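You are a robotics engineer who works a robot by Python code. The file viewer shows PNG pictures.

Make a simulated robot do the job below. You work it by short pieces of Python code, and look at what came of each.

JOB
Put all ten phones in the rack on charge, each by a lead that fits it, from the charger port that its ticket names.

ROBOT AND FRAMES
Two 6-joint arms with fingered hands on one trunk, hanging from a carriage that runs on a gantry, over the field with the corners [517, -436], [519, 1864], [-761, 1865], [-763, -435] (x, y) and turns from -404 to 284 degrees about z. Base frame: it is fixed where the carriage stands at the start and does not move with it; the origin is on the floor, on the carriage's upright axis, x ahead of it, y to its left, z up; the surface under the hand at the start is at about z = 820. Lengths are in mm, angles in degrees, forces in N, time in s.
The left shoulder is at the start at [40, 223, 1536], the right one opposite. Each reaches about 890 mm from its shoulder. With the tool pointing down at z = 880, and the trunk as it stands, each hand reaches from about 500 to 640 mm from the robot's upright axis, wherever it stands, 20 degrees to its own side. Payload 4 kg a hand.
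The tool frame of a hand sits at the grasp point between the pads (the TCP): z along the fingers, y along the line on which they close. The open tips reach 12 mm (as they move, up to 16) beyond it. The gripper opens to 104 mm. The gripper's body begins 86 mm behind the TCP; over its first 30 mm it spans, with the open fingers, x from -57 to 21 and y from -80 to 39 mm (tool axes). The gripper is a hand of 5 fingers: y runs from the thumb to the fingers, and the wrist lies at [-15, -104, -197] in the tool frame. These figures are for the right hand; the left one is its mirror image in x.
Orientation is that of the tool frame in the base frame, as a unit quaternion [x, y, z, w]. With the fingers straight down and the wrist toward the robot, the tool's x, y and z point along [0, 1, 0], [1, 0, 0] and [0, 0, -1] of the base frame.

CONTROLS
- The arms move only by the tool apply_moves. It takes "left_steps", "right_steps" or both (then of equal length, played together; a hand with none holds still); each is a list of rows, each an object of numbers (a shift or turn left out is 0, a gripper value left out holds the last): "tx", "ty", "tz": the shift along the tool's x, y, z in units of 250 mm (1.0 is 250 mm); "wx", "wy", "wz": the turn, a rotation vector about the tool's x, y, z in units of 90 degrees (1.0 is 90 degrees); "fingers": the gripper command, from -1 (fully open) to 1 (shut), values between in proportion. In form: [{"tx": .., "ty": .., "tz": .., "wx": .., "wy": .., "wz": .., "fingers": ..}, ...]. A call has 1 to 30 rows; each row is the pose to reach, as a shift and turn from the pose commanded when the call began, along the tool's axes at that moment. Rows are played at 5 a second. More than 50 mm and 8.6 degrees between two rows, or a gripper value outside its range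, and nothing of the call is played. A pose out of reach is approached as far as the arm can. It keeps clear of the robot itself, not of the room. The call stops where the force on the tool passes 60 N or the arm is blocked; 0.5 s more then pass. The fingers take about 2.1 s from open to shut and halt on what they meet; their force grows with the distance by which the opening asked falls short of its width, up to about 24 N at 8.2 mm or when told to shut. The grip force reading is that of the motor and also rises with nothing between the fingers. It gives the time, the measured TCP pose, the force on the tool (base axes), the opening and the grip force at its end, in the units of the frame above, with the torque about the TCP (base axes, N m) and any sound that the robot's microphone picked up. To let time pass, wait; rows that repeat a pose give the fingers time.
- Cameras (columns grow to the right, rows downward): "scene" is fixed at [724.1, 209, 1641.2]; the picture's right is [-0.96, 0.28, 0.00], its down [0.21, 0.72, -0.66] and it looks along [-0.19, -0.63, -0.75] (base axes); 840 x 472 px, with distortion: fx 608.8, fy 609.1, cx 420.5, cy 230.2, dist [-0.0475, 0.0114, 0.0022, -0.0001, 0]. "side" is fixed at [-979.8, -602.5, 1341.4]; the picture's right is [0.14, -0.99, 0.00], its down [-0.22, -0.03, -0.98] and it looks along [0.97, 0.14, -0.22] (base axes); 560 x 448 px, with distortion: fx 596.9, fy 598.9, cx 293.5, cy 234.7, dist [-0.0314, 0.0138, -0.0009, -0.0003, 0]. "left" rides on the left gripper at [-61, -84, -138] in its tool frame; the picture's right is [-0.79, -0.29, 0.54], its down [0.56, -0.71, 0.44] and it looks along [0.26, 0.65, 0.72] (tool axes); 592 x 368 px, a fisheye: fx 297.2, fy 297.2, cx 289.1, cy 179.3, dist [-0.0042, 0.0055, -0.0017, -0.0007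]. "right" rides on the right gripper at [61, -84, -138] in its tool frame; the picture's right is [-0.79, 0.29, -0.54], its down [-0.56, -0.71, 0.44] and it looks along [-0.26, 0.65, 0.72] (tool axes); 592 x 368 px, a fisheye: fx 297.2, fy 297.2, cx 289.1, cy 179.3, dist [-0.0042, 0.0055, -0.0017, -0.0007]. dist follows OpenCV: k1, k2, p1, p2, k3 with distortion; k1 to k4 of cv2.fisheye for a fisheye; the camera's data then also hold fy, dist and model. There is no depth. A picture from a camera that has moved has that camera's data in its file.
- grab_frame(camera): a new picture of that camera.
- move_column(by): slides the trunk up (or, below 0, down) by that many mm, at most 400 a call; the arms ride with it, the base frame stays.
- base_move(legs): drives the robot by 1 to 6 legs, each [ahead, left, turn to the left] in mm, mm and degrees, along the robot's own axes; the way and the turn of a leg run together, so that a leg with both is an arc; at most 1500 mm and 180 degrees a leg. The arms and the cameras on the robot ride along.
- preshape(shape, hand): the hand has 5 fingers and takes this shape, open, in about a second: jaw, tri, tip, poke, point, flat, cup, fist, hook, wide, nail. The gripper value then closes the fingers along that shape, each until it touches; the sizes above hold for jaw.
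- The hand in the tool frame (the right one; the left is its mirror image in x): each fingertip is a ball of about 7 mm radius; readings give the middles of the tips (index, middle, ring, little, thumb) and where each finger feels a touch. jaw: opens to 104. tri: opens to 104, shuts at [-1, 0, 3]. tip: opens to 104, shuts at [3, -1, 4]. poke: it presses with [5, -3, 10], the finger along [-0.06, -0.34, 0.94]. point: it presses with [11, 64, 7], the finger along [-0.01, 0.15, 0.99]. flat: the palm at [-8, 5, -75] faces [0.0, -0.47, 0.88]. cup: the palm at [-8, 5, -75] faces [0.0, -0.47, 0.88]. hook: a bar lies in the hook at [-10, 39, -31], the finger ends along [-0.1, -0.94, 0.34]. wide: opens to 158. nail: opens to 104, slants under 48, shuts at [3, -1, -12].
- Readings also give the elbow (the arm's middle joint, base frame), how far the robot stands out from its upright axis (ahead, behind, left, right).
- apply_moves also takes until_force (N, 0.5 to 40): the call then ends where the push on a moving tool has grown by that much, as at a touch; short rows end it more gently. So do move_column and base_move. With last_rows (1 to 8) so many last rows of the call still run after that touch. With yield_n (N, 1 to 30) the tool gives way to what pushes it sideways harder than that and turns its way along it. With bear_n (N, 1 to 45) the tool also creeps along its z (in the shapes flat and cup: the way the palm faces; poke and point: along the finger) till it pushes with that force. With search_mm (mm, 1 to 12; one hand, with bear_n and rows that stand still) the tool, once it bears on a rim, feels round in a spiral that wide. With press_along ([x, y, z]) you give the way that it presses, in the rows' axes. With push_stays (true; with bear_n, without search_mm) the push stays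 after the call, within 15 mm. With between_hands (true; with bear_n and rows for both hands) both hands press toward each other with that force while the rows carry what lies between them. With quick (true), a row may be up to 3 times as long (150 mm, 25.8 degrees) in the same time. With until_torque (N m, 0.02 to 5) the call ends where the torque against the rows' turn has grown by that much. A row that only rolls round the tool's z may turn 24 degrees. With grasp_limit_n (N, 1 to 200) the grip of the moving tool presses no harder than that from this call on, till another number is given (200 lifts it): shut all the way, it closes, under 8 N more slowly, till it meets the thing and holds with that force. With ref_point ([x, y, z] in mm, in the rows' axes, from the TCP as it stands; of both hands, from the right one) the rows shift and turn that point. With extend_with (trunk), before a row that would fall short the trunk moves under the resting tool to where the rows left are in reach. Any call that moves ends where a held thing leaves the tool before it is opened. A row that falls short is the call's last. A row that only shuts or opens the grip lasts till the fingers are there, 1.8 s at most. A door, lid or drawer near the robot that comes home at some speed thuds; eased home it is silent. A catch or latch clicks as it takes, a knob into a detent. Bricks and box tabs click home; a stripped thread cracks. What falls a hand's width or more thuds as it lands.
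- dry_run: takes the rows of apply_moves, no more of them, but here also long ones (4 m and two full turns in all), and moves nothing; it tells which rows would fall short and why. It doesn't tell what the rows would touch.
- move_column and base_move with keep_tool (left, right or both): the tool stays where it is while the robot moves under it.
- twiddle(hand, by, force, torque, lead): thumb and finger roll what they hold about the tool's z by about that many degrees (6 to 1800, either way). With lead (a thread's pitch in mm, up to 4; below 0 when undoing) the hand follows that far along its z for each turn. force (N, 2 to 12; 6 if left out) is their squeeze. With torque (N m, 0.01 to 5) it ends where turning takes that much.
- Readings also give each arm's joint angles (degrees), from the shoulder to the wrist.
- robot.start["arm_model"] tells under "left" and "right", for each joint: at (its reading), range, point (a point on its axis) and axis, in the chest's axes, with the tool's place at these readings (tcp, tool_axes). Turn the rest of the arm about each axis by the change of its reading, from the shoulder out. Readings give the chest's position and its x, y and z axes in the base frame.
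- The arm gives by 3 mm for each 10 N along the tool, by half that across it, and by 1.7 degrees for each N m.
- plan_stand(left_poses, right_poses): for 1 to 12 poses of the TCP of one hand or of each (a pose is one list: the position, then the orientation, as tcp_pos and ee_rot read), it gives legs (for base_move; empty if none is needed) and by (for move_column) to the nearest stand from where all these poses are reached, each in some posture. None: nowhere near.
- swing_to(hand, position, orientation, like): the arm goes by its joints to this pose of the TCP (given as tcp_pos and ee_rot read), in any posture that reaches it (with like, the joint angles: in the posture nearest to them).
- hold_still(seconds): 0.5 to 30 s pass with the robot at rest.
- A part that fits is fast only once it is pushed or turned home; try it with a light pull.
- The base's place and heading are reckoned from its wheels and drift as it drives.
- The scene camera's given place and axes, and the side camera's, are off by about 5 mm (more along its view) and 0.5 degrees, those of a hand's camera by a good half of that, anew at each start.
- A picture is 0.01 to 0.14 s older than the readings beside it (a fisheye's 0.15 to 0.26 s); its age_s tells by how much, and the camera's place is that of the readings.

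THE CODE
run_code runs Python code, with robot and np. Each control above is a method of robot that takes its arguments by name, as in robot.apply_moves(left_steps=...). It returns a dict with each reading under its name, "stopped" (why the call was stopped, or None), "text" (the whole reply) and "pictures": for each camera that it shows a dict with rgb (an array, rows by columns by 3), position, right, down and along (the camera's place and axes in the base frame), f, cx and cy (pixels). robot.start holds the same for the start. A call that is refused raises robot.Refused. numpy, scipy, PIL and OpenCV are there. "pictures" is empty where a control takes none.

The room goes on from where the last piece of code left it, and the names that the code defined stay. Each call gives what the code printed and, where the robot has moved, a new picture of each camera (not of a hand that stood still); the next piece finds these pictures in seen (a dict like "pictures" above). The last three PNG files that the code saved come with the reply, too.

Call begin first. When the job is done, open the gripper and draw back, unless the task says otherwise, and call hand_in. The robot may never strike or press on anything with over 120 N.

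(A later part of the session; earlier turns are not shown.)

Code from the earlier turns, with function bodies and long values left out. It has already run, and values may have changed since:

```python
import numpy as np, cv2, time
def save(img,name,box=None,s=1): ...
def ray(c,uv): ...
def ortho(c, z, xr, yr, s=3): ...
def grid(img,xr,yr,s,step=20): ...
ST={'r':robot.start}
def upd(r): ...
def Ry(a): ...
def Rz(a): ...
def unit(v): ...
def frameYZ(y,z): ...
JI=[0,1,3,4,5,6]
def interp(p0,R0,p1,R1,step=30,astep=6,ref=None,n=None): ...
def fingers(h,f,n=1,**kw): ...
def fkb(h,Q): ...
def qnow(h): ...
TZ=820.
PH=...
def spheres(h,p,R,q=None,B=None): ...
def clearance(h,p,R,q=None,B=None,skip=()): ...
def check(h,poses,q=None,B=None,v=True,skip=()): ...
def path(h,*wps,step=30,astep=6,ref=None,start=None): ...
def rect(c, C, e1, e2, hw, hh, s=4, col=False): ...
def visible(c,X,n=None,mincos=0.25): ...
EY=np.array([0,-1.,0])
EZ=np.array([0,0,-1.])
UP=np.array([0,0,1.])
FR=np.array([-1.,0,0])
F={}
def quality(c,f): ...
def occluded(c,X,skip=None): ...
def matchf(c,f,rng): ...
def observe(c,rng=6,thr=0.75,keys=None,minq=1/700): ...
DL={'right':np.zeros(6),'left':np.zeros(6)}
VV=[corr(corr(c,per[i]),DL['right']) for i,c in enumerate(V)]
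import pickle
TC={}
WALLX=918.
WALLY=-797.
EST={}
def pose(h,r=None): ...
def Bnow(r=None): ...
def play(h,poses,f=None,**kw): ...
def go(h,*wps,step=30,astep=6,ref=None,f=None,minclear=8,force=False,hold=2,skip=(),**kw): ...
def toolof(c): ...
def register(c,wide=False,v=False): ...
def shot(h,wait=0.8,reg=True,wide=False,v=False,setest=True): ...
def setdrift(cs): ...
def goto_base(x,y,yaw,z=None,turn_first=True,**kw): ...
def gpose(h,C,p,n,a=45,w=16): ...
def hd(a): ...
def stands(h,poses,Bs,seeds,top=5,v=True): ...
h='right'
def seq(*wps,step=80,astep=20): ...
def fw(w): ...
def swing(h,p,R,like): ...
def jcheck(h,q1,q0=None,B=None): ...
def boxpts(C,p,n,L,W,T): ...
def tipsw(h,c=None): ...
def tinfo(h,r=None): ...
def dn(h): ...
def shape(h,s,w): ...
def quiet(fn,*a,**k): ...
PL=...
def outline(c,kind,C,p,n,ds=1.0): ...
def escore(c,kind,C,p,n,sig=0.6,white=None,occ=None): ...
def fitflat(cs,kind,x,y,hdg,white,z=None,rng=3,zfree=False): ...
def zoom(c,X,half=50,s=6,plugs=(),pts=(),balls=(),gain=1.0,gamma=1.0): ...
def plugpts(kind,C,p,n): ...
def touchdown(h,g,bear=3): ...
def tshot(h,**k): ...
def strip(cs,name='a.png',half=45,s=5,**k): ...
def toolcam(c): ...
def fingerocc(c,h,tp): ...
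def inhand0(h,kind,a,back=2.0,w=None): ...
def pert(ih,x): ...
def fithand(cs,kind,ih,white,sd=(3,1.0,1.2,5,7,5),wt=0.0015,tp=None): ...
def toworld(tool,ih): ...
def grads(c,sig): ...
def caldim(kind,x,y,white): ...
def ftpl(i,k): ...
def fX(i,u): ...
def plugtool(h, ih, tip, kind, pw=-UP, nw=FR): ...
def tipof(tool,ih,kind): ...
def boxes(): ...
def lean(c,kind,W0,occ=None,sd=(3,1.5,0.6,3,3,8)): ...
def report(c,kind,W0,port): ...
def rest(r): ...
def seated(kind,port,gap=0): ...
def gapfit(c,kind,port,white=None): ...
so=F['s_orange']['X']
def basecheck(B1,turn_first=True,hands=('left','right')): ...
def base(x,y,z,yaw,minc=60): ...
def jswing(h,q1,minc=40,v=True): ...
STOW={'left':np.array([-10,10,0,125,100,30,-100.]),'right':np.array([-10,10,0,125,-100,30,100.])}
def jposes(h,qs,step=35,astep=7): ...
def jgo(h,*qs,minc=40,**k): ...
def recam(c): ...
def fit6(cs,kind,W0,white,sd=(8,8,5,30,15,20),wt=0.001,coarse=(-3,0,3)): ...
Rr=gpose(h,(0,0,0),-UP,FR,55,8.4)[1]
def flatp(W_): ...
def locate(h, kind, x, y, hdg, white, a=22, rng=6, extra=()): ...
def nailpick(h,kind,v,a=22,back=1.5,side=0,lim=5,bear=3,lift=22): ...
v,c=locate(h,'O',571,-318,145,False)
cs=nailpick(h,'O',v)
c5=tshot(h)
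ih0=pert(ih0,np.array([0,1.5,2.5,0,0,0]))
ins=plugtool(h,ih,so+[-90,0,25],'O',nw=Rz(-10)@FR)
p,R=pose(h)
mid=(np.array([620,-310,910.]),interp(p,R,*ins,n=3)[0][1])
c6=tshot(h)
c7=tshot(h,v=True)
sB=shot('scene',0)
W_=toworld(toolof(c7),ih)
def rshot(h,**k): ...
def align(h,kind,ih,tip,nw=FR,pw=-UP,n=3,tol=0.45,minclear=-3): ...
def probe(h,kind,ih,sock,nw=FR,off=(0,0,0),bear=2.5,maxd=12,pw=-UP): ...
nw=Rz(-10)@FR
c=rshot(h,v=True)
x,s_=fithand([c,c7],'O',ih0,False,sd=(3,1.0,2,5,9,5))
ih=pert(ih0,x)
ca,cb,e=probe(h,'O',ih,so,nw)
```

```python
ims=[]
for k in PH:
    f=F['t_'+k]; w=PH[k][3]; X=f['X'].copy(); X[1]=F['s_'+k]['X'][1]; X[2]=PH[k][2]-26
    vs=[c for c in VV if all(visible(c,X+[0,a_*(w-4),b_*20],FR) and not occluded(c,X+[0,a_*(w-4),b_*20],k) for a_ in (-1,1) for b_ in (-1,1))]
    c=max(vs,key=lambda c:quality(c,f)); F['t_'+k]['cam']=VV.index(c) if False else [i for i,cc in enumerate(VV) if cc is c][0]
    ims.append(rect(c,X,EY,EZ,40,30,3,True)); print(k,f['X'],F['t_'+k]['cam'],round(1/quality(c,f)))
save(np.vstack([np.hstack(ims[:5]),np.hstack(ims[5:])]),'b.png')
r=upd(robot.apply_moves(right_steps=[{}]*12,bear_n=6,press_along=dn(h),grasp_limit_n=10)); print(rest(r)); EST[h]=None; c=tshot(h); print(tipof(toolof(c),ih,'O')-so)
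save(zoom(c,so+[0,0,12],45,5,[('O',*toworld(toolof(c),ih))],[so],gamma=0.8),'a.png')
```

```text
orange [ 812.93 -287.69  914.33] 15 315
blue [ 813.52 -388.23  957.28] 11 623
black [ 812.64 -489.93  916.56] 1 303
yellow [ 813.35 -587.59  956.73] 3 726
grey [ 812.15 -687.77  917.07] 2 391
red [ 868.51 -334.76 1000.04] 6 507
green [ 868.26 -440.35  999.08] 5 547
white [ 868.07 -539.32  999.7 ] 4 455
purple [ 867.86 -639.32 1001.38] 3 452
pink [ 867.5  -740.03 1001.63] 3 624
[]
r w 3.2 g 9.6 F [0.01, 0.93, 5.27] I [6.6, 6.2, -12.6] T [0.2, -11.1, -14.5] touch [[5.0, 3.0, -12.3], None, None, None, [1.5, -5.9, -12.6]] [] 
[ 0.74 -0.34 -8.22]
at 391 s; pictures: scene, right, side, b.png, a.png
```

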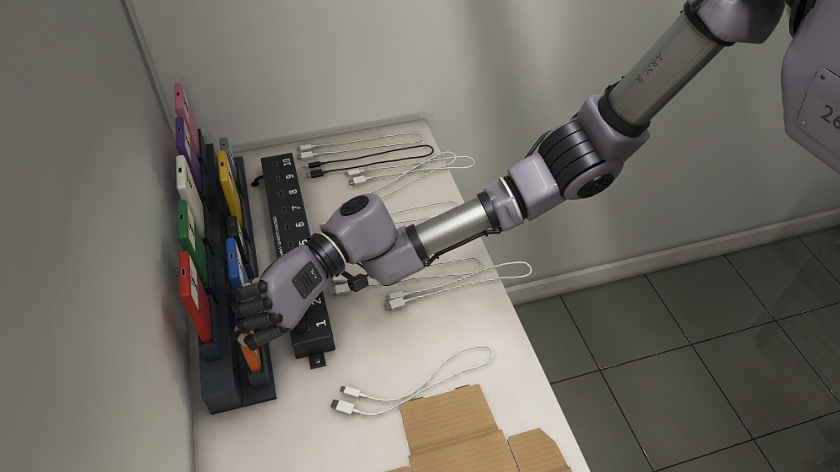

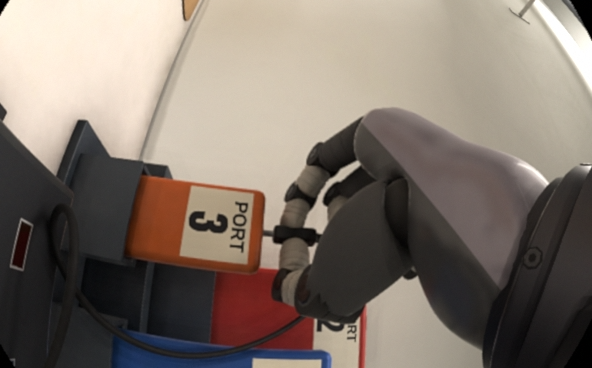

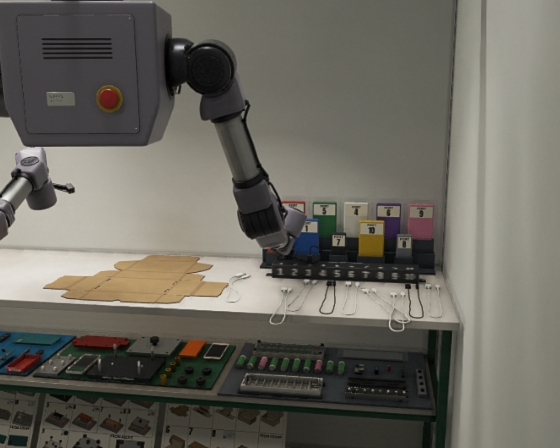

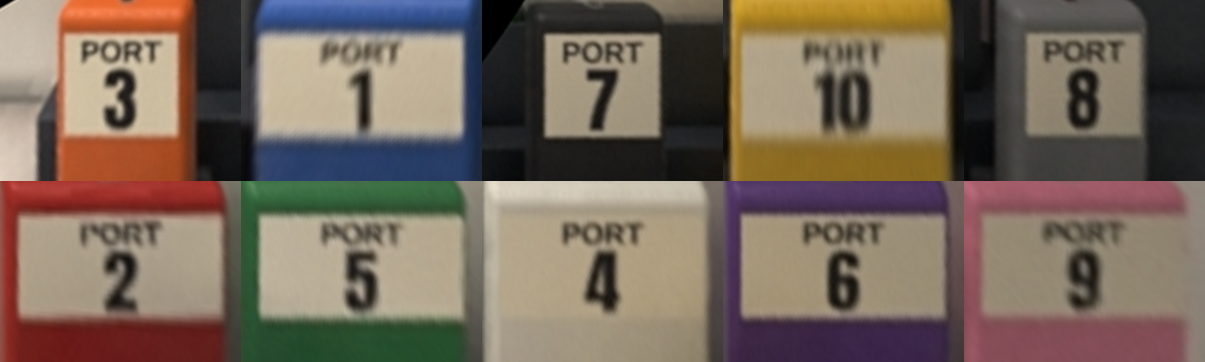

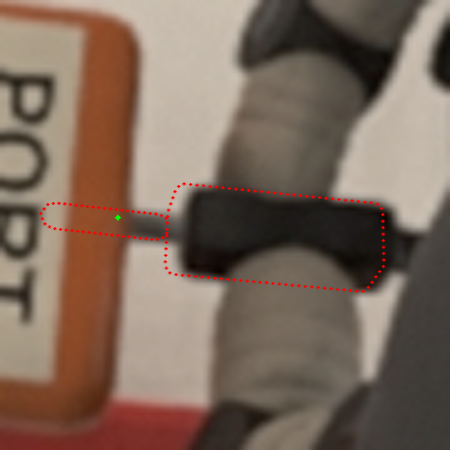

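```python
def corner(sy,sz,hw=2.75):
    a=np.arange(-int(hw*4),int(hw*4)+1)/4; A,B_=np.meshgrid(a,a); from scipy.special import erf
    return (0.25*(1+erf(-sy*A/0.8))*(1+erf(-sz*B_/0.8))).astype(np.float32)
for k in PH:
    s=F['s_'+k]['X']; small=PH[k][3]<30; xt=s[0]-(7.8 if small else 6.95); hwid=18.9 if small else 34.3
    for j,(sy,sz) in enumerate(((-1,-1),(1,-1),(-1,1),(1,1))):
        if k=='white': continue
        F['%d_%s'%(j,k)]=dict(X=np.array([xt,s[1]-sy*hwid,s[2]-28.4-sz*17.15]),e1=EY,e2=EZ,n=FR,hw=2.75,hh=2.75,tpl=corner(sy,sz))
    c=VV[F['t_'+k]['cam']]; f=F['t_'+k]
    vs=[c for c in VV if all(visible(c,f['X']+[0,a_*15,b_*15],FR) and not occluded(c,f['X']+[0,a_*15,b_*15],k) for a_ in (-1,1) for b_ in (-1,1))]; c=max(vs,key=lambda c:quality(c,f))
    for nm,dy,dz,hw,hh in (('u',7,-17.7,7,5),('v',-7,-17.7,7,5),('w',0,-33.5,11,10.5)):
        X=np.array([xt,s[1]+dy,s[2]+dz]); F[nm+'_'+k]=dict(X=X,e1=EY,e2=EZ,n=FR,hw=hw,hh=hh,tpl=rect(c,X,EY,EZ,hw,hh,4))
res={}
for c in VV:
    for k,uv,s_ in observe(c,2,0.85,keys=[k for k in F if k[0] in '0123'],minq=1/520):
        f=F[k]; d=ray(c,uv); X=c['position']+d*(f['X'][0]-c['position'][0])/d[0]; res.setdefault((k[0],PH[k[2:]][3]<30),[]).append((X-f['X'])[1:])
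for k in sorted(res):
    m=np.median(res[k],0); print(k,len(res[k]),m,np.std(res[k],0))
    for ph in PH:
        if (PH[ph][3]<30)==k[1] and ph!='white': F[k[0]+'_'+ph]['X'][1:]+=m
pickle.dump((F,TC,DL,PH),open('map.pkl','wb'))
for cc in (ca,cb): c2,n=register(cc,v=True); print(tipof(toolof(c2),ih,'O')-so)
def push(h,forces,lim=None,rows=12):
    for fN in forces:
        kw={} if lim is None else dict(grasp_limit_n=lim)
        r=upd(robot.apply_moves(**{h+'_steps':[{}]*rows},bear_n=fN,press_along=dn(h),**kw)); EST[h]=None; tinfo(h)
        if any('snap' in l or 'click' in l for l in rest(r)): print('HEARD at',fN,rest(r)); return True
    return False
push(h,[9],12); c=rshot(h,v=True); print(tipof(toolof(c),ih,'O')-so)
save(zoom(c,so+[0,0,12],45,5,[('O',*toworld(toolof(c),ih))],[so],gamma=0.8),'a.png')
```

```text
reg n 4 rms 0.05 shift [ 0.14 -0.71 -0.69] [-0.06  0.01 -0.03]
[0.29 1.5  3.43]
reg n 4 rms 0.07 shift [-0.02  1.15 -0.81] [-0.    0.04  0.04]
[-0.22  0.21 -4.84]
r w 3.7 g 11.8 F [-0.16, 0.69, 7.8] I [6.6, 6.2, -12.6] T [0.2, -11.1, -14.5] touch [[5.6, 2.0, -12.6], None, None, None, [0.6, -6.3, -12.8]] [] 
reg n 5 rms 0.08 shift [-0.63 -0.28 -1.22] [ 0.03  0.01 -0.14]
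[  0.05   0.23 -11.45]
at 394 s; pictures: scene, side, a.png
```

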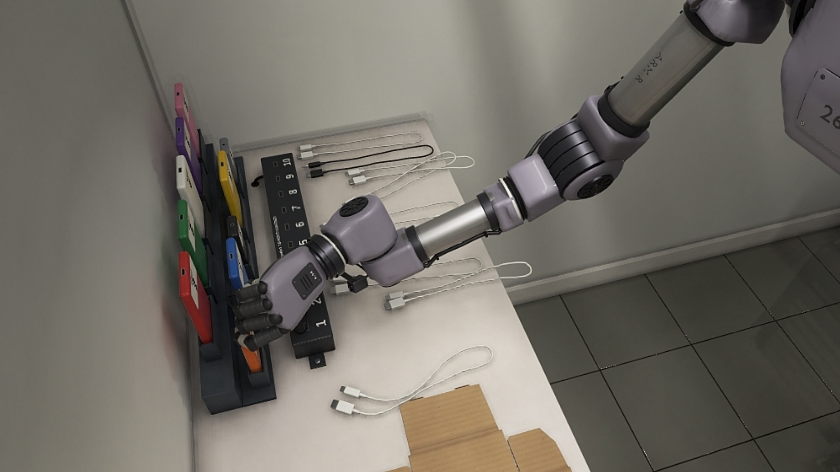

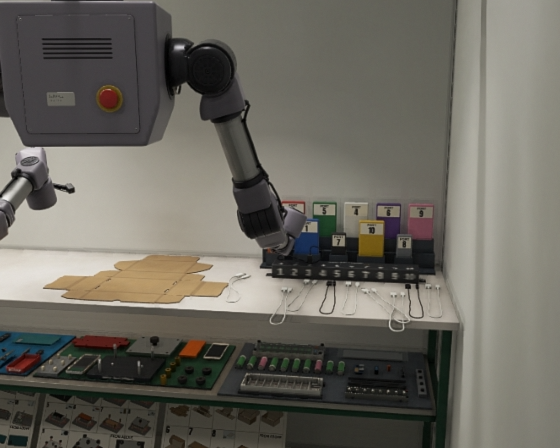

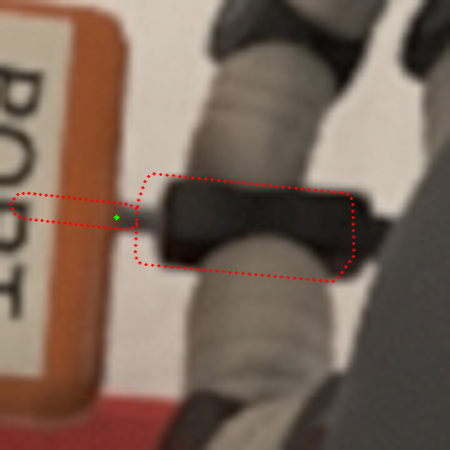

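```python
ok=push(h,[12,15],14); c=rshot(h,v=True); print(tipof(toolof(c),ih,'O')-so)
f=F['0_orange']; print([ (matchf(ca,F['%d_orange'%j],2)[1], visible(ca,F['%d_orange'%j]['X'],FR), 1/quality(ca,f)) for j in range(4)])
save(np.hstack([zoom(c,so+[0,0,12],45,5,[('O',*toworld(toolof(c),ih))],[so],gamma=0.8),zoom(c,so+[0,0,-28],75,3,[],[F['%d_orange'%j]['X'] for j in range(4)],gamma=0.8)]),'a.png')
```

```text
r w 4.0 g 14.0 F [-0.16, -0.05, 9.9] I [6.6, 6.2, -12.6] T [0.2, -11.1, -14.5] touch [[6.3, 1.7, -12.3], None, None, None, [2.2, -5.8, -13.6]] ['heard: snap'] 
HEARD at 12 ['heard: snap']
reg n 5 rms 0.07 shift [-1.73  0.6  -0.84] [ 0.   -0.02 -0.12]
[  0.5    0.13 -16.45]
[(0, True, np.float64(169.74510170375703)), (0, True, np.float64(169.74510170375703)), (0, True, np.float64(169.74510170375703)), (0, True, np.float64(169.74510170375703))]
at 398 s; pictures: scene, right, side, a.png
```

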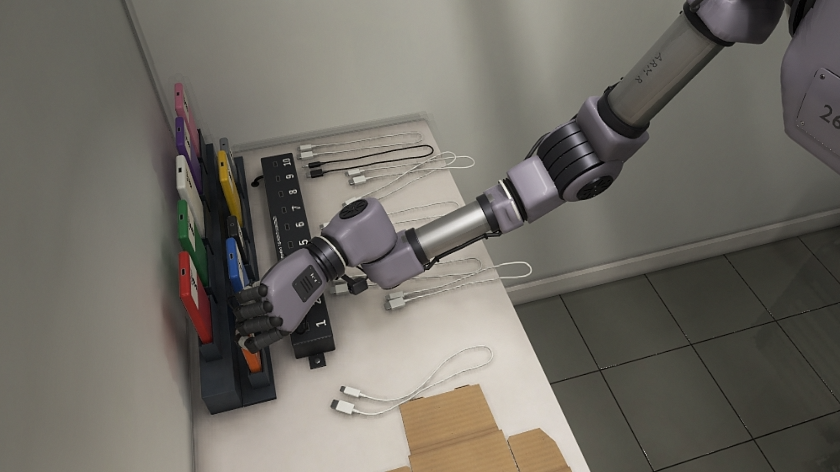

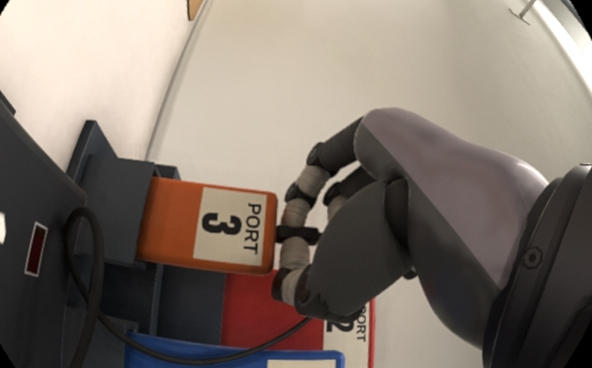

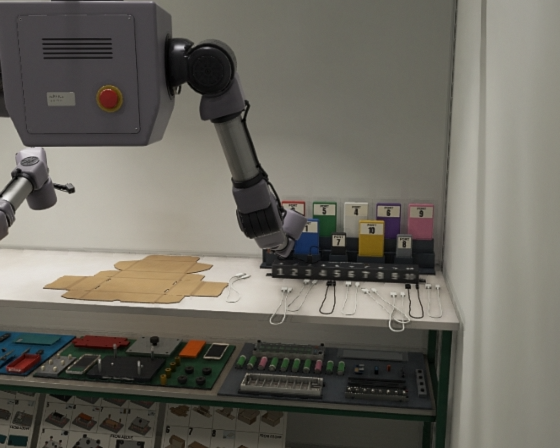

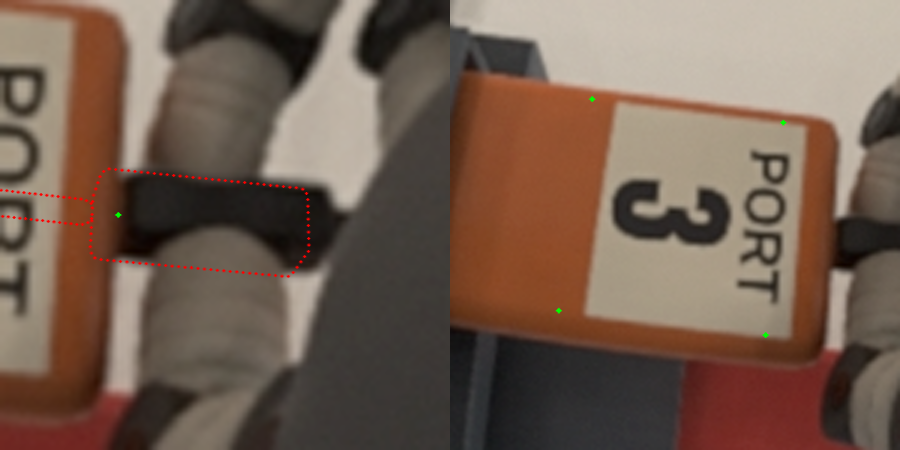

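```python
def release(h,w=22,up=3.5,back=45,lift=25):
    EST[h]=None; p,R=pose(h); go(h,(p+[0,0,up],R),step=1.5,minclear=-12); fingers(h,fw(w),2); tinfo(h); p,R=pose(h)
    d=unit([R[0,2],R[1,2],0]); go(h,(p-d*20+[0,0,6],R),(p-d*back+[0,0,lift],R),step=8,minclear=-12); tinfo(h)
for k in PH:
    if k!='white':
        for j in range(4): F['%d_%s'%(j,k)]['X'][2]+=4.0
res={}
for c in VV:
    for k,uv,s_ in observe(c,2,0.85,keys=[k for k in F if k[0] in '0123'],minq=1/520):
        f=F[k]; d=ray(c,uv); X=c['position']+d*(f['X'][0]-c['position'][0])/d[0]; res.setdefault((k[0],PH[k[2:]][3]<30),[]).append((X-f['X'])[1:])
for k in sorted(res):
    m=np.median(res[k],0); print(k,len(res[k]),m,np.std(res[k],0))
    for ph in PH:
        if (PH[ph][3]<30)==k[1] and ph!='white': F[k[0]+'_'+ph]['X'][1:]+=m
pickle.dump((F,TC,DL,PH),open('map.pkl','wb'))
release(h,18); c=rshot(h,v=True); print('gap',gapfit(c,'O',so))
p,R=pose(h); go(h,(np.array([660,-330,1020.]),Rr)); c2=rshot(h,v=True); sB=shot('scene',0)
save(sB['rgb'],'a.png',(170,190,420,420),4)
```

```text
('0', False) 14 [-0.22  0.02] [0.17 0.25]
('0', True) 6 [0.33 0.15] [0.55 0.2 ]
('1', False) 11 [0.45 0.03] [0.33 0.22]
('1', True) 7 [-0.24  0.44] [0.3 0.2]
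('2', False) 11 [-0.23  0.27] [0.38 0.23]
('2', True) 6 [0.34 0.27] [0.32 0.25]
('3', False) 10 [ 0.37 -0.08] [0.23 0.21]
('3', True) 7 [-0.16  0.11] [0.12 0.17]
r w 19.9 g 0.1 F [0.25, 0.01, 0.58] I [7.6, 16.4, -11.7] T [0.8, -16.8, -13.9] touch None [] 
r w 19.8 g 0.0 F [0.32, 0.07, 0.02] I [7.6, 16.4, -11.7] T [0.8, -16.8, -13.9] touch None [] 
reg n 9 rms 0.16 shift [-1.15  0.9   0.33] [-0.07  0.03 -0.28]
gap 0.0
reg n 11 rms 0.09 shift [-0.94 -0.12  1.14] [ 0.16 -0.14 -0.05]
at 407 s; pictures: scene, right, side, a.png
```

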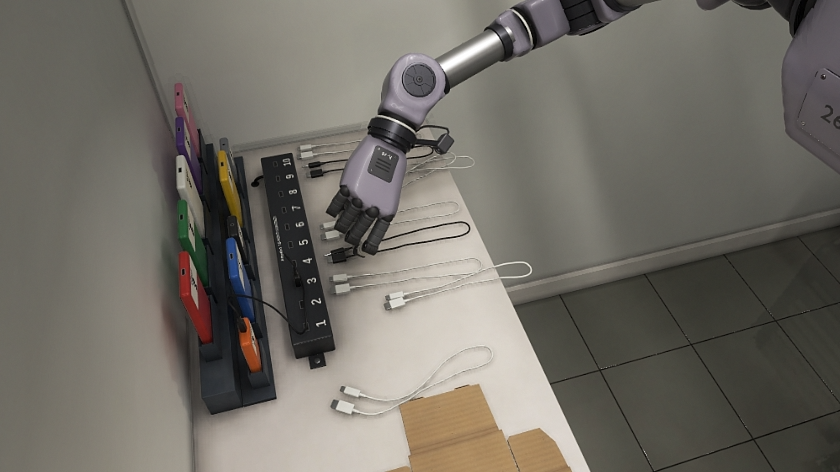

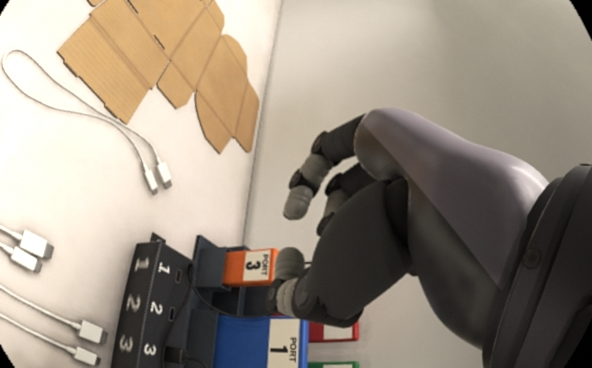

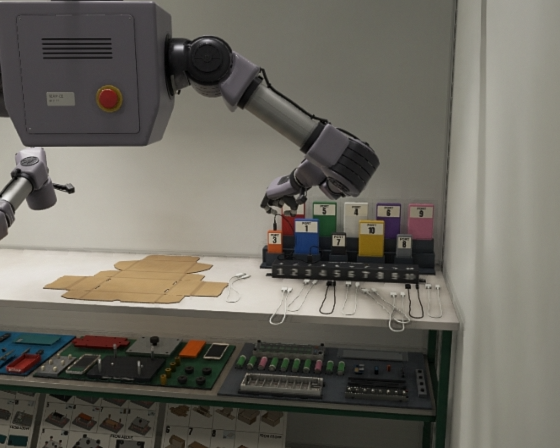

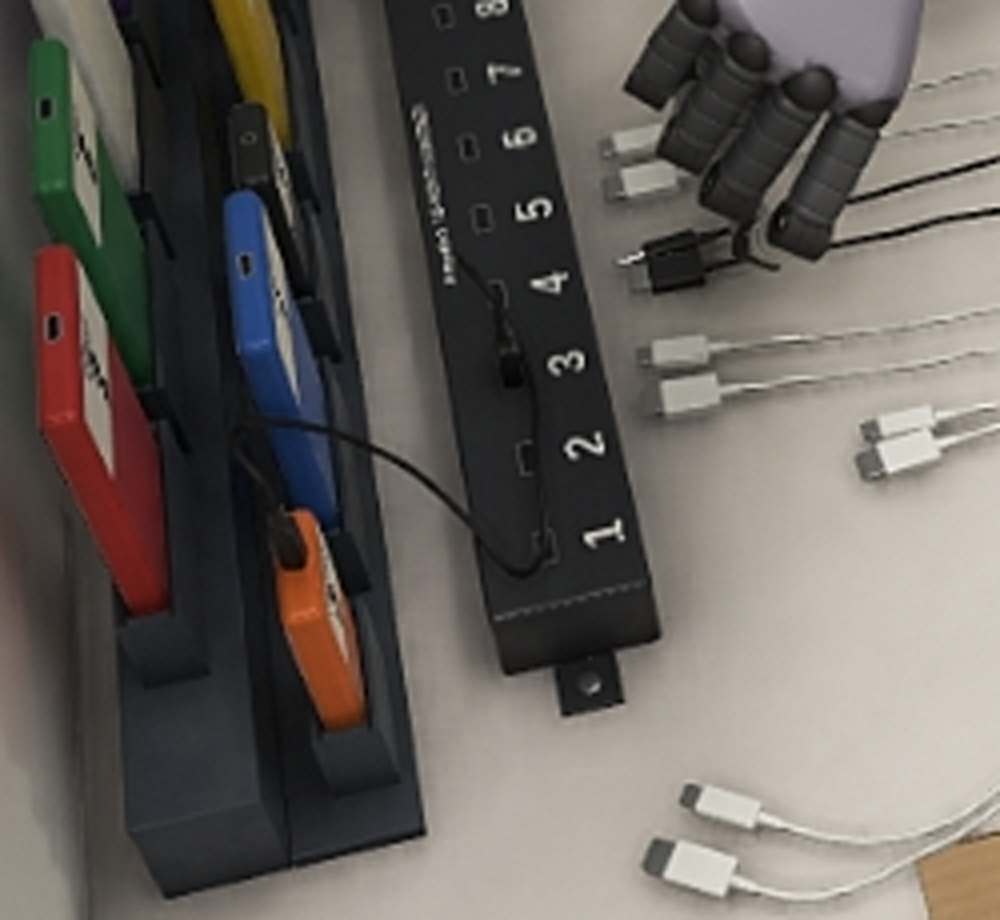

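```python
lib11 = r'''
GRID={'right':np.array([[x,y,z,w] for x in range(0,401,50) for y in range(-420,201,50) for z in (1380,1440,1500,1560,1610) for w in range(-40,101,10)],float),
      'left':np.array([[x,y,z,w] for x in range(0,451,50) for y in range(-420,101,50) for z in (1380,1440,1500,1560,1610) for w in range(-130,11,10)],float)}
def other(h): return 'left' if h=='right' else 'right'
def armspheres(h,q,B):
    pp,RR,_,_=fkb(h,np.array(q,float)[None]); Rc=Rz(B[3]); return Rc@pp[0]+B[:3],Rc@RR[0]
def tclear(h,q,B):
    p,R=armspheres(h,q,B); C,r=spheres(h,p,R,q,B); d0=clearance(h,p,R,q,B)[0]
    lo=np.array([735,-900,0.]); hi=np.array([1000,-270,1060.]); dd=np.maximum(lo-C,C-hi); d=np.linalg.norm(np.maximum(dd,0),axis=1)+np.minimum(dd.max(1),0)-r
    return min(d0,d.min()+25)
def bodyclear(B):
    P_=np.array([[a,b,0] for a in (-95,95) for b in (-295,295)])@Rz(B[3]).T+B[:3]; return min((P_[:,1]-WALLY).min(),(WALLX-P_[:,0]).min())
def seedsfor(h):
    S_=np.array([[0,20,0,70,a,b,c] for a,b,c in ((120,60,-30),(-50,-60,130),(-30,40,0),(-90,65,105),(90,-55,-100),(0,-50,20),(130,60,-130))],float)
    if h=='left': S_=np.array([[0,20,0,70,a,b,c] for a,b,c in ((120,60,-30),(-50,-60,130),(-30,40,0),(-90,65,105),(90,-55,-100),(0,-50,20),(130,60,-130),(-50,-60,-130),(130,70,30))],float)
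    return S_
def choose(h,poses,keep=14,v=True,Bs=None):
    cur=stands(h,poses,Bnow()[None],np.vstack([qnow(h)[None],seedsfor(h)]),v=False)
    if cur and cur[0][0]>=keep: o=cur[0]
    else:
        out=stands(h,poses,GRID[h] if Bs is None else Bs,seedsfor(h),v=False); B0=Bnow()
        out.sort(key=lambda o:-(min(o[0],32)-np.linalg.norm(o[1][:3]-B0[:3])/150-abs(o[1][3]-B0[3])/30)); o=None
        for cand in out[:200]:
            if bodyclear(cand[1])>40 and tclear(other(h),STOW[other(h)],cand[1])>50: o=cand; break
        if o is None: raise RuntimeError('no stand (%d raw)'%len(out))
    if v: print('stand',round(o[0]),o[1],'margin',round(o[2]),'clear',round(o[3]),'q5',round(o[4]),np.round(o[5][JI]).astype(int),np.round(o[6][JI]).astype(int))
    return o[1],o[5]
def bpath(B0,B1,tf):
    L=[B0.copy()]; b=B0.copy()
    def add():
        a=L[-1].copy()
        if np.abs(a-b).max()>0.5:
            for s in np.linspace(0,1,8)[1:]: L.append(a+(b-a)*s)
    if B1[2]>B0[2]: b[2]=B1[2]; add()
    if tf: b[3]=B1[3]; add(); b[:2]=B1[:2]; add()
    else: b[:2]=B1[:2]; add(); b[3]=B1[3]; add()
    b[2]=B1[2]; add(); return L
def transit(h,B1,q1,minc=35,dry=False):
    B0=Bnow(); B1=np.array(B1,float); q0=qnow(h); q1=np.array(q1,float); oh=other(h); qo=qnow(oh); same=np.abs(B1-B0).max()<6
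    def jl(a,b,B): return min(tclear(h,a+(b-a)*s,B) for s in np.linspace(0,1,14)[1:])
    up=lambda q,d:np.array([q[0]+d*0.3,q[1],0,min(q[3]+d,138),q[4],q[5],q[6]])
    mids=[q0,q1,up(q0,25),up(q1,25),up((q0+q1)/2,35),STOW[h],np.array([*STOW[h][:4],*q0[4:]]),np.array([*STOW[h][:4],*q1[4:]])]; best=None
    cap=min(tclear(h,q0,B0),tclear(h,q1,B1),70)
    for i,m in enumerate(mids):
        a=jl(q0,m,B0) if i else 999; b=jl(m,q1,B1) if i!=1 else 999
        for tf in ((True,) if same else (True,False)):
            L=[] if same else bpath(B0,B1,tf)
            c=min([a,b]+[min(tclear(h,m,B),tclear(oh,qo,B),bodyclear(B)) for B in L[1:]])
            s=min(c,cap)-0.5*i
            if best is None or s>best[0]: best=(s,c,i,m,tf)
    s,c,i,m,tf=best; print('transit via',i,'clear',round(c),'cap',round(cap))
    if c<min(minc,cap-6): raise RuntimeError('transit too close')
    if dry: return
    if i: jgo(h,m,minc=20)
    if not same: goto_base(B1[0],B1[1],B1[3],B1[2],tf)
    if i!=1: jgo(h,q1,minc=20)
    EST[h]=None
def ready(h,poses,**k):
    B,q=choose(h,poses,**k); moved=np.abs(B-Bnow()).max()>=6; transit(h,B,q); go(h,poses[0]); c=shot(h,wide=moved,v=moved)
    if moved and c['n']>=5: setdrift([c])
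    return c
def tabletop(c,xr=(400,780),yr=(-800,-150),s=2,name='a.png',z=824,step=40): save(grid(ortho(c,z,xr,yr,s),xr,yr,s,step),name)
def carry(h,kind,v,tgt,a=15,lift=12,side=0,w=None,zc=828.3):
    p_=hd(v[2]); W=PL[kind]['W']; g=gpose(h,np.array([v[0],v[1],zc])+side*np.cross(UP,p_),p_,UP,a,W); fingers(h,fw(w or W+8),2)
    go(h,(g[0]+[0,0,24],g[1]),minclear=-2); go(h,(g[0]+[0,0,14],g[1]),minclear=-2); c=shot(h); go(h,(g[0]+[0,0,13],g[1]),minclear=-2)
    quiet(go,h,(g[0]+[0,0,-3],g[1]),step=1.5,until_force=2,minclear=-9); EST[h]=None; c1=tshot(h); z=np.mean(c1['tips'],0)[2]; print(' tips z',round(z,1))
    if z>TZ+PL[kind]['T']+7.6: print('TOO HIGH'); return [c1]
    fingers(h,1.0,4,grasp_limit_n=5); c2=tshot(h); p,R=pose(h); go(h,(p+[0,0,lift],R),step=4,minclear=-9); c3=tshot(h)
    if not ST['r'].get(h+'_touch') or ST['r'][h+'_grip_width']<1: print('NOT HELD'); return [c1,c2,c3]
    for t in tgt:
        g2=gpose(h,np.array([t[0],t[1],z+(t[3] if len(t)>3 else lift)]),hd(t[2]),UP,a,W); r=go(h,g2,step=12,astep=4,minclear=-9)
        if r['stopped']: return [c1,c2,c3,tshot(h)]
    p,R=pose(h); quiet(go,h,(np.array([p[0],p[1],p[2]-(t[3] if len(t)>3 else lift)-3]),R),step=2,until_force=1.5,minclear=-9); EST[h]=None; c4=tshot(h)
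    fingers(h,fw(W+8),2); p,R=pose(h); go(h,(p+[0,0,22],R),step=6,minclear=-9)
    return [c1,c2,c3,c4]
def hover(h,x,y,hdg,a=22,w=15.4,dz=90):
    g=gpose(h,(x,y,828.3),hd(hdg),UP,a,w); return (g[0]-25*hd(hdg)+[0,0,dz],g[1]),g
def portseq(h,x,y,hdg,port,a=22):
    hv,g=hover(h,x,y,hdg,a); sx=1 if h=='right' else -1
    i1=gpose(h,port+[-55,0,75],-UP,FR,a,15.4); i2=gpose(h,port+[0,0,14],-UP,FR,a,15.4)
    mid=(np.array([640,(y+port[1])/2,935.]),frameYZ([1,0,0.3],[0.45,0,-0.86]))
    r1=gpose(h,port+[-50,0,75],-UP,FR,45,15.4); r2=gpose(h,port+[0,0,14],-UP,FR,45,15.4)
    return seq(hv,g,hv,mid,i1,i2,i1,r1,r2),mid
'''
open('lib11.py','w').write(lib11); exec(lib11)
t0=time.time()
hv,g=hover(h,711,-200,-33,15); s1=seq(hv,g,hover(h,655,-262,5,15)[1])
s2,mid=portseq(h,655,-262,5,F['p1']['X'])
try: B,q=choose(h,s1+s2)
except RuntimeError as e: print(e)
B,q=choose(h,s1); B,q=choose(h,s2); print(time.time()-t0)
tabletop(sB)
```

```text
stand 10 [ 400.  -70. 1560.   20.] margin 10 clear 94 q5 22 [-11  -9  88 145 105 -19] [-28  16  56 -31  42 -21]
stand 26 [ 100. -270. 1440.   90.] margin 26 clear 78 q5 79 [-34  65  67 -99  87  23] [ -40   51   77 -136   79    7]
stand 20 [ 250.  -70. 1500.   20.] margin 20 clear 133 q5 14 [-20   3 108 144  89 -53] [-15  24  58 -44  36   2]
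57.84022784233093
at 407 s; pictures: a.png
```

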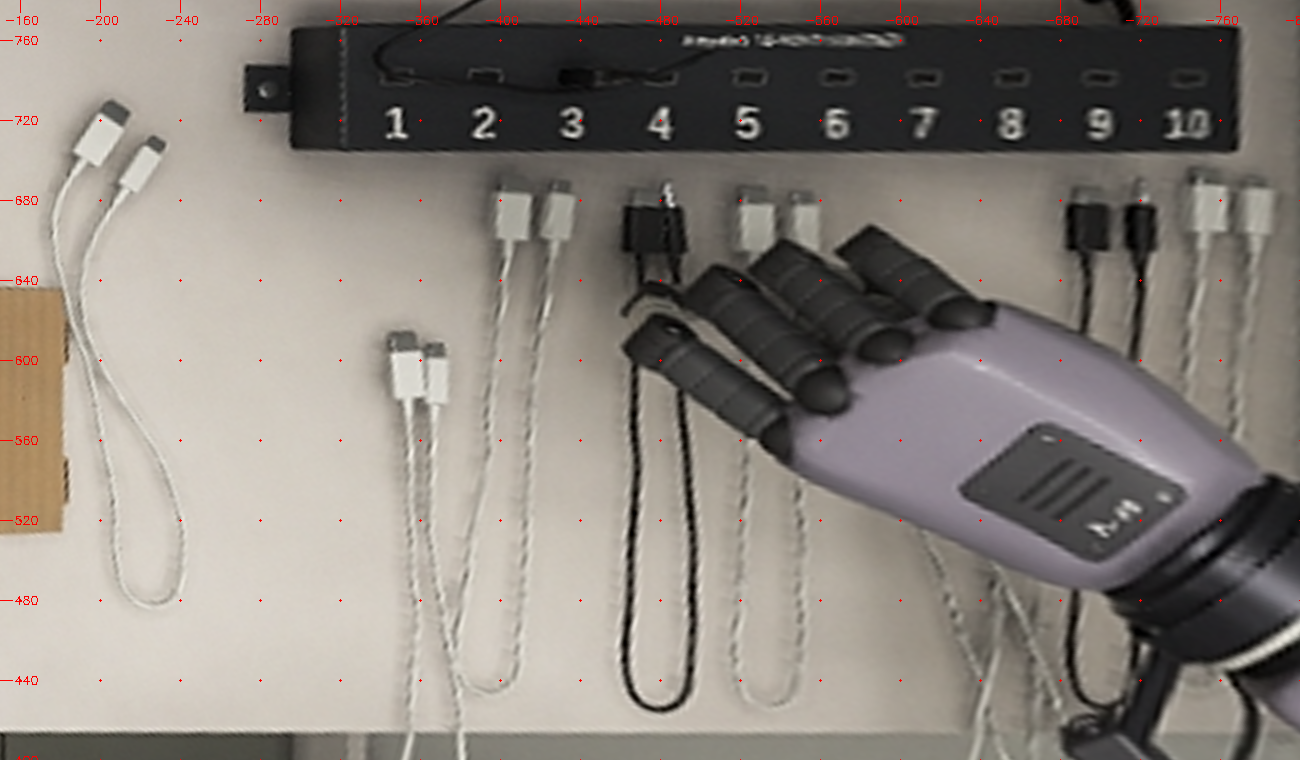

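```python
hv,g=hover(h,711,-200,147,10); s1=seq(hv,g,hover(h,700,-168,180,10)[1])
B,q=choose(h,s1)
s2,mid=portseq(h,700,-168,0,F['p1']['X']); B2,q2=choose(h,s2)
```

```text
stand 28 [ 148.62  -49.95 1402.7     9.81] margin 28 clear 139 q5 65 [ 19  11  82  39 -77 -33] [ 30   5  51  43 -80 -74]
stand 19 [ 250.  -20. 1500.   20.] margin 19 clear 135 q5 17 [ -9  -3  99 138  93 -51] [-15  28  52 -39  42  -1]
at 407 s; pictures: none, as the robot has not moved
```

```python
def locate(h,kind,x,y,hdg,white,a=22,rng=6,extra=(),flip=0):
    g=gpose(h,(x,y,828.3),hd(hdg+flip),UP,a,PL[kind]['W']); go(h,(g[0]-25*hd(hdg+flip)+[0,0,42],g[1]),minclear=0); c=shot(h)
    if c['n']<3: EST[h]=toolof(c)
    v,sc=fitflat([c]+list(extra),kind,x,y,hdg,white,rng=rng); print('flat',v,round(sc,3),'n',c['n']); c['W']=(kind,np.array([v[0],v[1],TZ+PL[kind]['T']/2]),hd(v[2]),UP)
    return v,c
ready(h,s1)
v,c=locate(h,'A',711,-200,-33,True,a=10,flip=180,rng=3)
save(zoom(c,c['W'][1],40,4,[c['W']]),'b.png')
cs=carry(h,'A',[v[0],v[1],v[2]+180],[(700,-168,180)],a=10); strip(cs,half=45,s=3)
```

```text
stand 28 [ 148.62  -49.95 1402.7     9.81] margin 28 clear 139 q5 65 [ 19  11  82  39 -77 -33] [ 30   5  51  43 -80 -74]
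transit via 3 clear -8 cap -8
joints off [  1.  40.   0.  96. -56.  -6.  62.] asked [ 27.  11.   0. 107.  39. -77. -33.] ["right hand out of reach, approached as far as the arm can: row 10 (row 10: the arm can't take that pose from this posture; short by 13.0 mm and 6.0 degrees)"]
Traceback (most recent call last):
  File "code70", line 7, in <module>
    ready(h,s1)
    ~~~~~^^^^^^
  File "code56", line 14, in jgo
    if cl[0]<min(minc,c0-5): raise RuntimeError('joint path too close %s'%(cl,))
                             ^^^^^^^^^^^^^^^^^^^^^^^^^^^^^^^^^^^^^^^^^^^^^^^^^^^
RuntimeError: joint path too close (-11.7, 'blue', 7, 21)
at 409 s; pictures: scene, right, side
```

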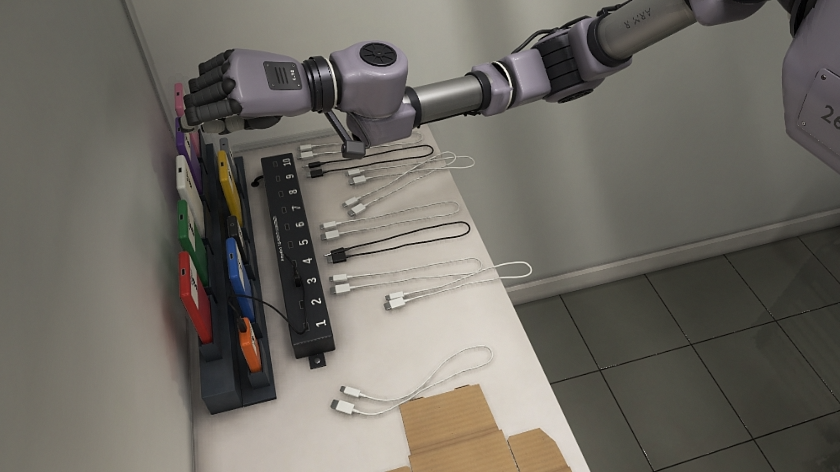

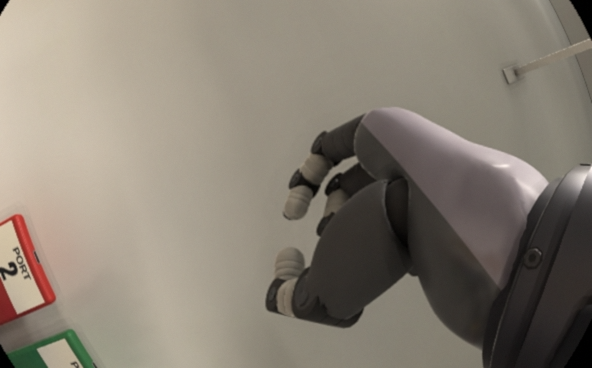

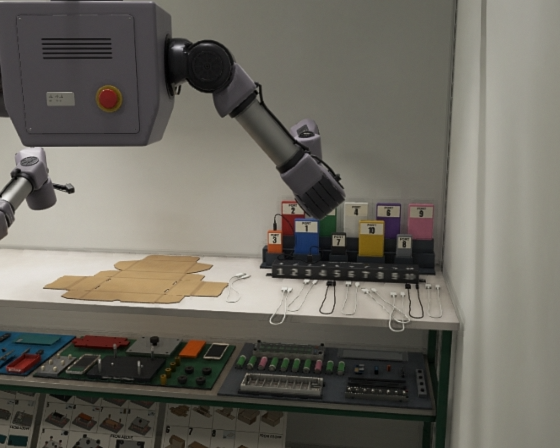

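```python
lib12 = r'''
def jline(h,q0,q1,B,n=14,fn=None):
    fn=fn or (lambda q:clearance(h,*armspheres(h,q,B),q,B)[0]); return min(fn(q0+(q1-q0)*s) for s in np.linspace(0,1,n)[1:])
def jrows(h,q1):
    ps,cl=jposes(h,[q1],step=30,astep=6.5); c0=clearance(h,*pose(h),qnow(h),Bnow())[0]
    if cl[0]<min(20,c0-5): raise RuntimeError('joint path too close %s'%(cl,))
    r=play(h,ps+[ps[-1]]*2); e=qnow(h)-q1
    if np.abs(e).max()>14: raise RuntimeError('joints off %s asked %s %s'%(np.round(qnow(h)),np.round(q1),rest(r)))
def jgo(h,q1,**k):
    q1=np.array(q1,float); q0=qnow(h); EST[h]=None
    if q0[5]*q1[5]<0 or abs(q0[5])<14:
        sg=np.sign(q1[5]); d=q1[5]-q0[5]; sa=np.clip((-sg*20-q0[5])/d,0,1); sb=np.clip((sg*20-q0[5])/d,0,1)
        if sa>0.03: jrows(h,q0+(q1-q0)*sa)
        qb=q0+(q1-q0)*sb; cl=jline(h,qnow(h),qb,Bnow())
        if cl<25: raise RuntimeError('swing too close %s'%cl)
        swing(h,*armspheres(h,qb,Bnow()),qb)
        if sb>0.99: return
    jrows(h,q1)
def transit(h,B1,q1,minc=28,dry=False):
    B0=Bnow(); B1=np.array(B1,float); q0=qnow(h); q1=np.array(q1,float); oh=other(h); qo=qnow(oh); same=np.abs(B1-B0).max()<6
    def both(hh,q,B): return np.array([clearance(hh,*armspheres(hh,q,B),q,B)[0],tclear(hh,q,B)])
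    def jl(a,b,B): return np.min([both(h,a+(b-a)*s,B) for s in np.linspace(0,1,14)[1:]],0)
    cap=np.minimum(np.minimum(both(h,q0,B0),both(h,q1,B1)),[80,60]); w0,w1,wm=q0[4:],q1[4:],(q0[4:]+q1[4:])/2
    up=lambda q,d,e:np.array([q[0]+e,q[1],0,min(q[3]+d,136),*q[4:]])
    cands=[[q0],[q1]]+[[up(q,d,e)] for q in (q0,q1,(q0+q1)/2) for d,e in ((25,5),(25,-20),(45,-30))]
    for arm in ([-30,15,0,120],[-45,20,0,125],[-10,10,0,125],[-45,45,0,110]): cands+=[[np.array([*arm,*w0]),np.array([*arm,*w1])]]
    best=None
    for i,ms in enumerate(cands):
        if any(abs(m[5])<20 for m in ms) and i>1: continue
        a=jl(q0,ms[0],B0) if i else np.array([999.,999]); b=jl(ms[-1],q1,B1) if i!=1 else np.array([999.,999])
        if len(ms)>1: a=np.minimum(a,jl(ms[0],ms[1],B0))
        for tf in ((True,) if same else (True,False)):
            L=[] if same else bpath(B0,B1,tf)
            c=np.min([a,b]+[np.minimum(np.minimum(both(h,ms[-1],B),both(oh,qo,B)),bodyclear(B)) for B in L[1:]],0)
            s=np.minimum(c,cap).sum()-(0 if i<2 else 3*len(ms))
            if best is None or s>best[0]: best=(s,c,i,ms,tf)
    s,c,i,ms,tf=best; print('transit via',i,'clear',np.round(c),'cap',np.round(cap))
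    if c[0]<min(minc,cap[0]-4) or c[1]<min(5,cap[1]-10): raise RuntimeError('transit too close')
    if dry: return
    if i:
        for m in ms: jgo(h,m)
    if not same: goto_base(B1[0],B1[1],B1[3],B1[2],tf)
    if i!=1: jgo(h,q1)
    EST[h]=None
def choose(h,poses,keep=14,v=True,Bs=None):
    q0=qnow(h); pen=lambda o:(0 if o[5][5]*q0[5]>0 else 6)
    cur=stands(h,poses,Bnow()[None],np.vstack([q0[None],seedsfor(h)]),v=False); cur.sort(key=lambda o:-(min(o[0],25)-pen(o)))
    if cur and cur[0][0]>=keep: o=cur[0]
    else:
        out=stands(h,poses,GRID[h] if Bs is None else Bs,seedsfor(h),v=False); B0=Bnow()
        out.sort(key=lambda o:-(min(o[0],30)-pen(o)/2-np.linalg.norm(o[1][:3]-B0[:3])/150-abs(o[1][3]-B0[3])/20)); o=None
        for cand in out[:300]:
            if bodyclear(cand[1])>40 and tclear(other(h),STOW[other(h)],cand[1])>50: o=cand; break
        if o is None: raise RuntimeError('no stand (%d raw)'%len(out))
    if v: print('stand',round(o[0]),o[1],'margin',round(o[2]),'clear',round(o[3]),'q5',round(o[4]),np.round(o[5][JI]).astype(int),np.round(o[6][JI]).astype(int))
    return o[1],o[5]
'''
open('lib12.py','w').write(lib12); exec(lib12)
EST[h]=None; print(pose(h)[0],qnow(h),clearance(h,*pose(h),qnow(h),Bnow()))
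qa=np.array([-25,35,0,108,-50,-35,55.]); print(jcheck(h,qa)); 
B,q=choose(h,s1); print(jcheck(h,q,qa))
```

```text
[ 818.57 -392.22 1203.2 ] [  1.2  40.5   0.   96.5 -56.   -6.3  62.4] (98.6, 'wallx', 7)
((98.6, 'wallx', 7, 0), array([ 666.59, -451.43, 1031.27]), array([ 818.5 , -392.54, 1202.49]))
stand 28 [ 148.72  -50.05 1402.6     9.81] margin 28 clear 139 q5 65 [ 19  11  82  39 -77 -33] [ 30   5  51  43 -80 -74]
((15.4, 'orange', 13, 18), array([ 666.59, -485.57,  881.28]), array([ 733.58, -214.11, 1031.27]))
at 409 s; pictures: none, as the robot has not moved
```

```python
jgo(h,qa); print(qnow(h))
hv,g=hover(h,711,-200,147,5); top=(np.array([640,-200,960.]),g[1]); s1=seq(top,(g[0]+[0,0,40],g[1]),g,hover(h,700,-168,180,5)[1]); print([clearance(h,*s)[0] for s in s1])
ready(h,s1)
v,c=locate(h,'A',711,-200,-33,True,a=5,flip=180,rng=3)
save(zoom(c,c['W'][1],40,4,[c['W']]),'b.png')
cs=carry(h,'A',[v[0],v[1],v[2]+180],[(700,-168,180)],a=5); strip(cs,half=45,s=3)
```

```text
[-25.1  35.1   0.  108.3 -49.3 -35.1  54.3]
[137.0, 84.7, 43.2, 8.1, 8.1, 8.1]
stand 28 [ 148.62  -49.95 1402.6     9.81] margin 28 clear 138 q5 62 [  3   9 114  32 -85 -24] [ 26   5  58  42 -78 -75]
transit via 3 clear [111.  62.] cap [80. 60.]
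flat [ 709.67 -199.17  -36.15] 0.331 n 0
r w 23.4 g 0.1 F [0.18, 0.37, 0.94] I [8.0, 17.0, -12.3] T [-0.5, -20.3, -13.1] touch [None, None, None, None, [-0.7, -21.4, -5.1]] [] 
 tips z 834.9
TOO HIGH
at 427 s; pictures: scene, right, side, b.png, a.png
```

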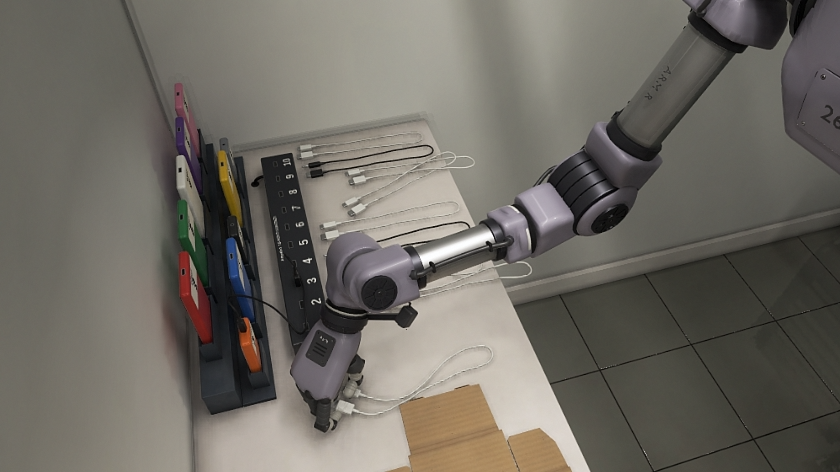

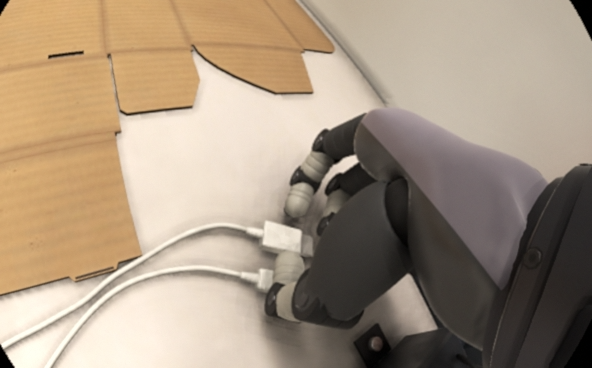

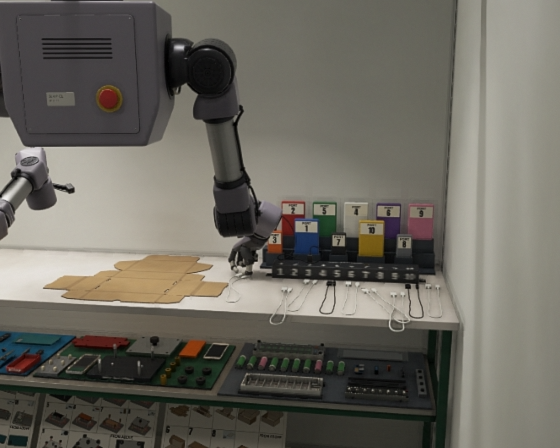

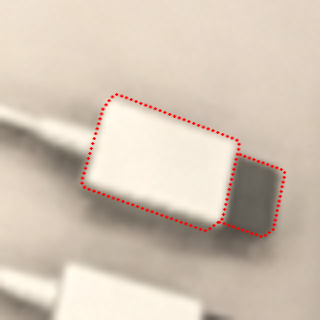

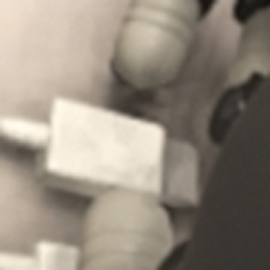

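```python
p,R=pose(h); go(h,(p+[0,0,10],R),minclear=-9)
cs=carry(h,'A',[v[0],v[1],v[2]+180],[(700,-168,180)],a=5,side=-4.5); strip(cs,half=45,s=3)
```

```text
r w 23.5 g 0.1 F [0.14, 0.11, 1.22] I [8.0, 17.0, -12.3] T [0.8, -20.2, -12.7] touch [None, None, None, None, [-1.0, -23.8, -5.5]] [] 
 tips z 834.2
r w 8.3 g 4.9 F [0.22, 0.25, 0.7] I [6.7, 10.4, -10.3] T [-0.4, -14.3, -12.4] touch [[2.2, 6.5, -5.0], None, None, None, [3.8, -11.1, -4.7]] [] 
r w 8.2 g 5.5 F [0.04, 0.27, -0.07] I [6.7, 10.4, -10.3] T [-0.4, -14.3, -12.4] touch [[1.7, 6.3, -5.1], None, None, None, [3.7, -10.6, -5.1]] [] 
r w 9.0 g 4.7 F [0.41, -0.02, 0.39] I [7.5, 9.3, -12.2] T [-0.2, -14.6, -13.2] touch [[2.1, 5.1, -5.2], None, None, None, [1.8, -10.8, -5.2]] []
at 447 s; pictures: scene, right, side, a.png
```

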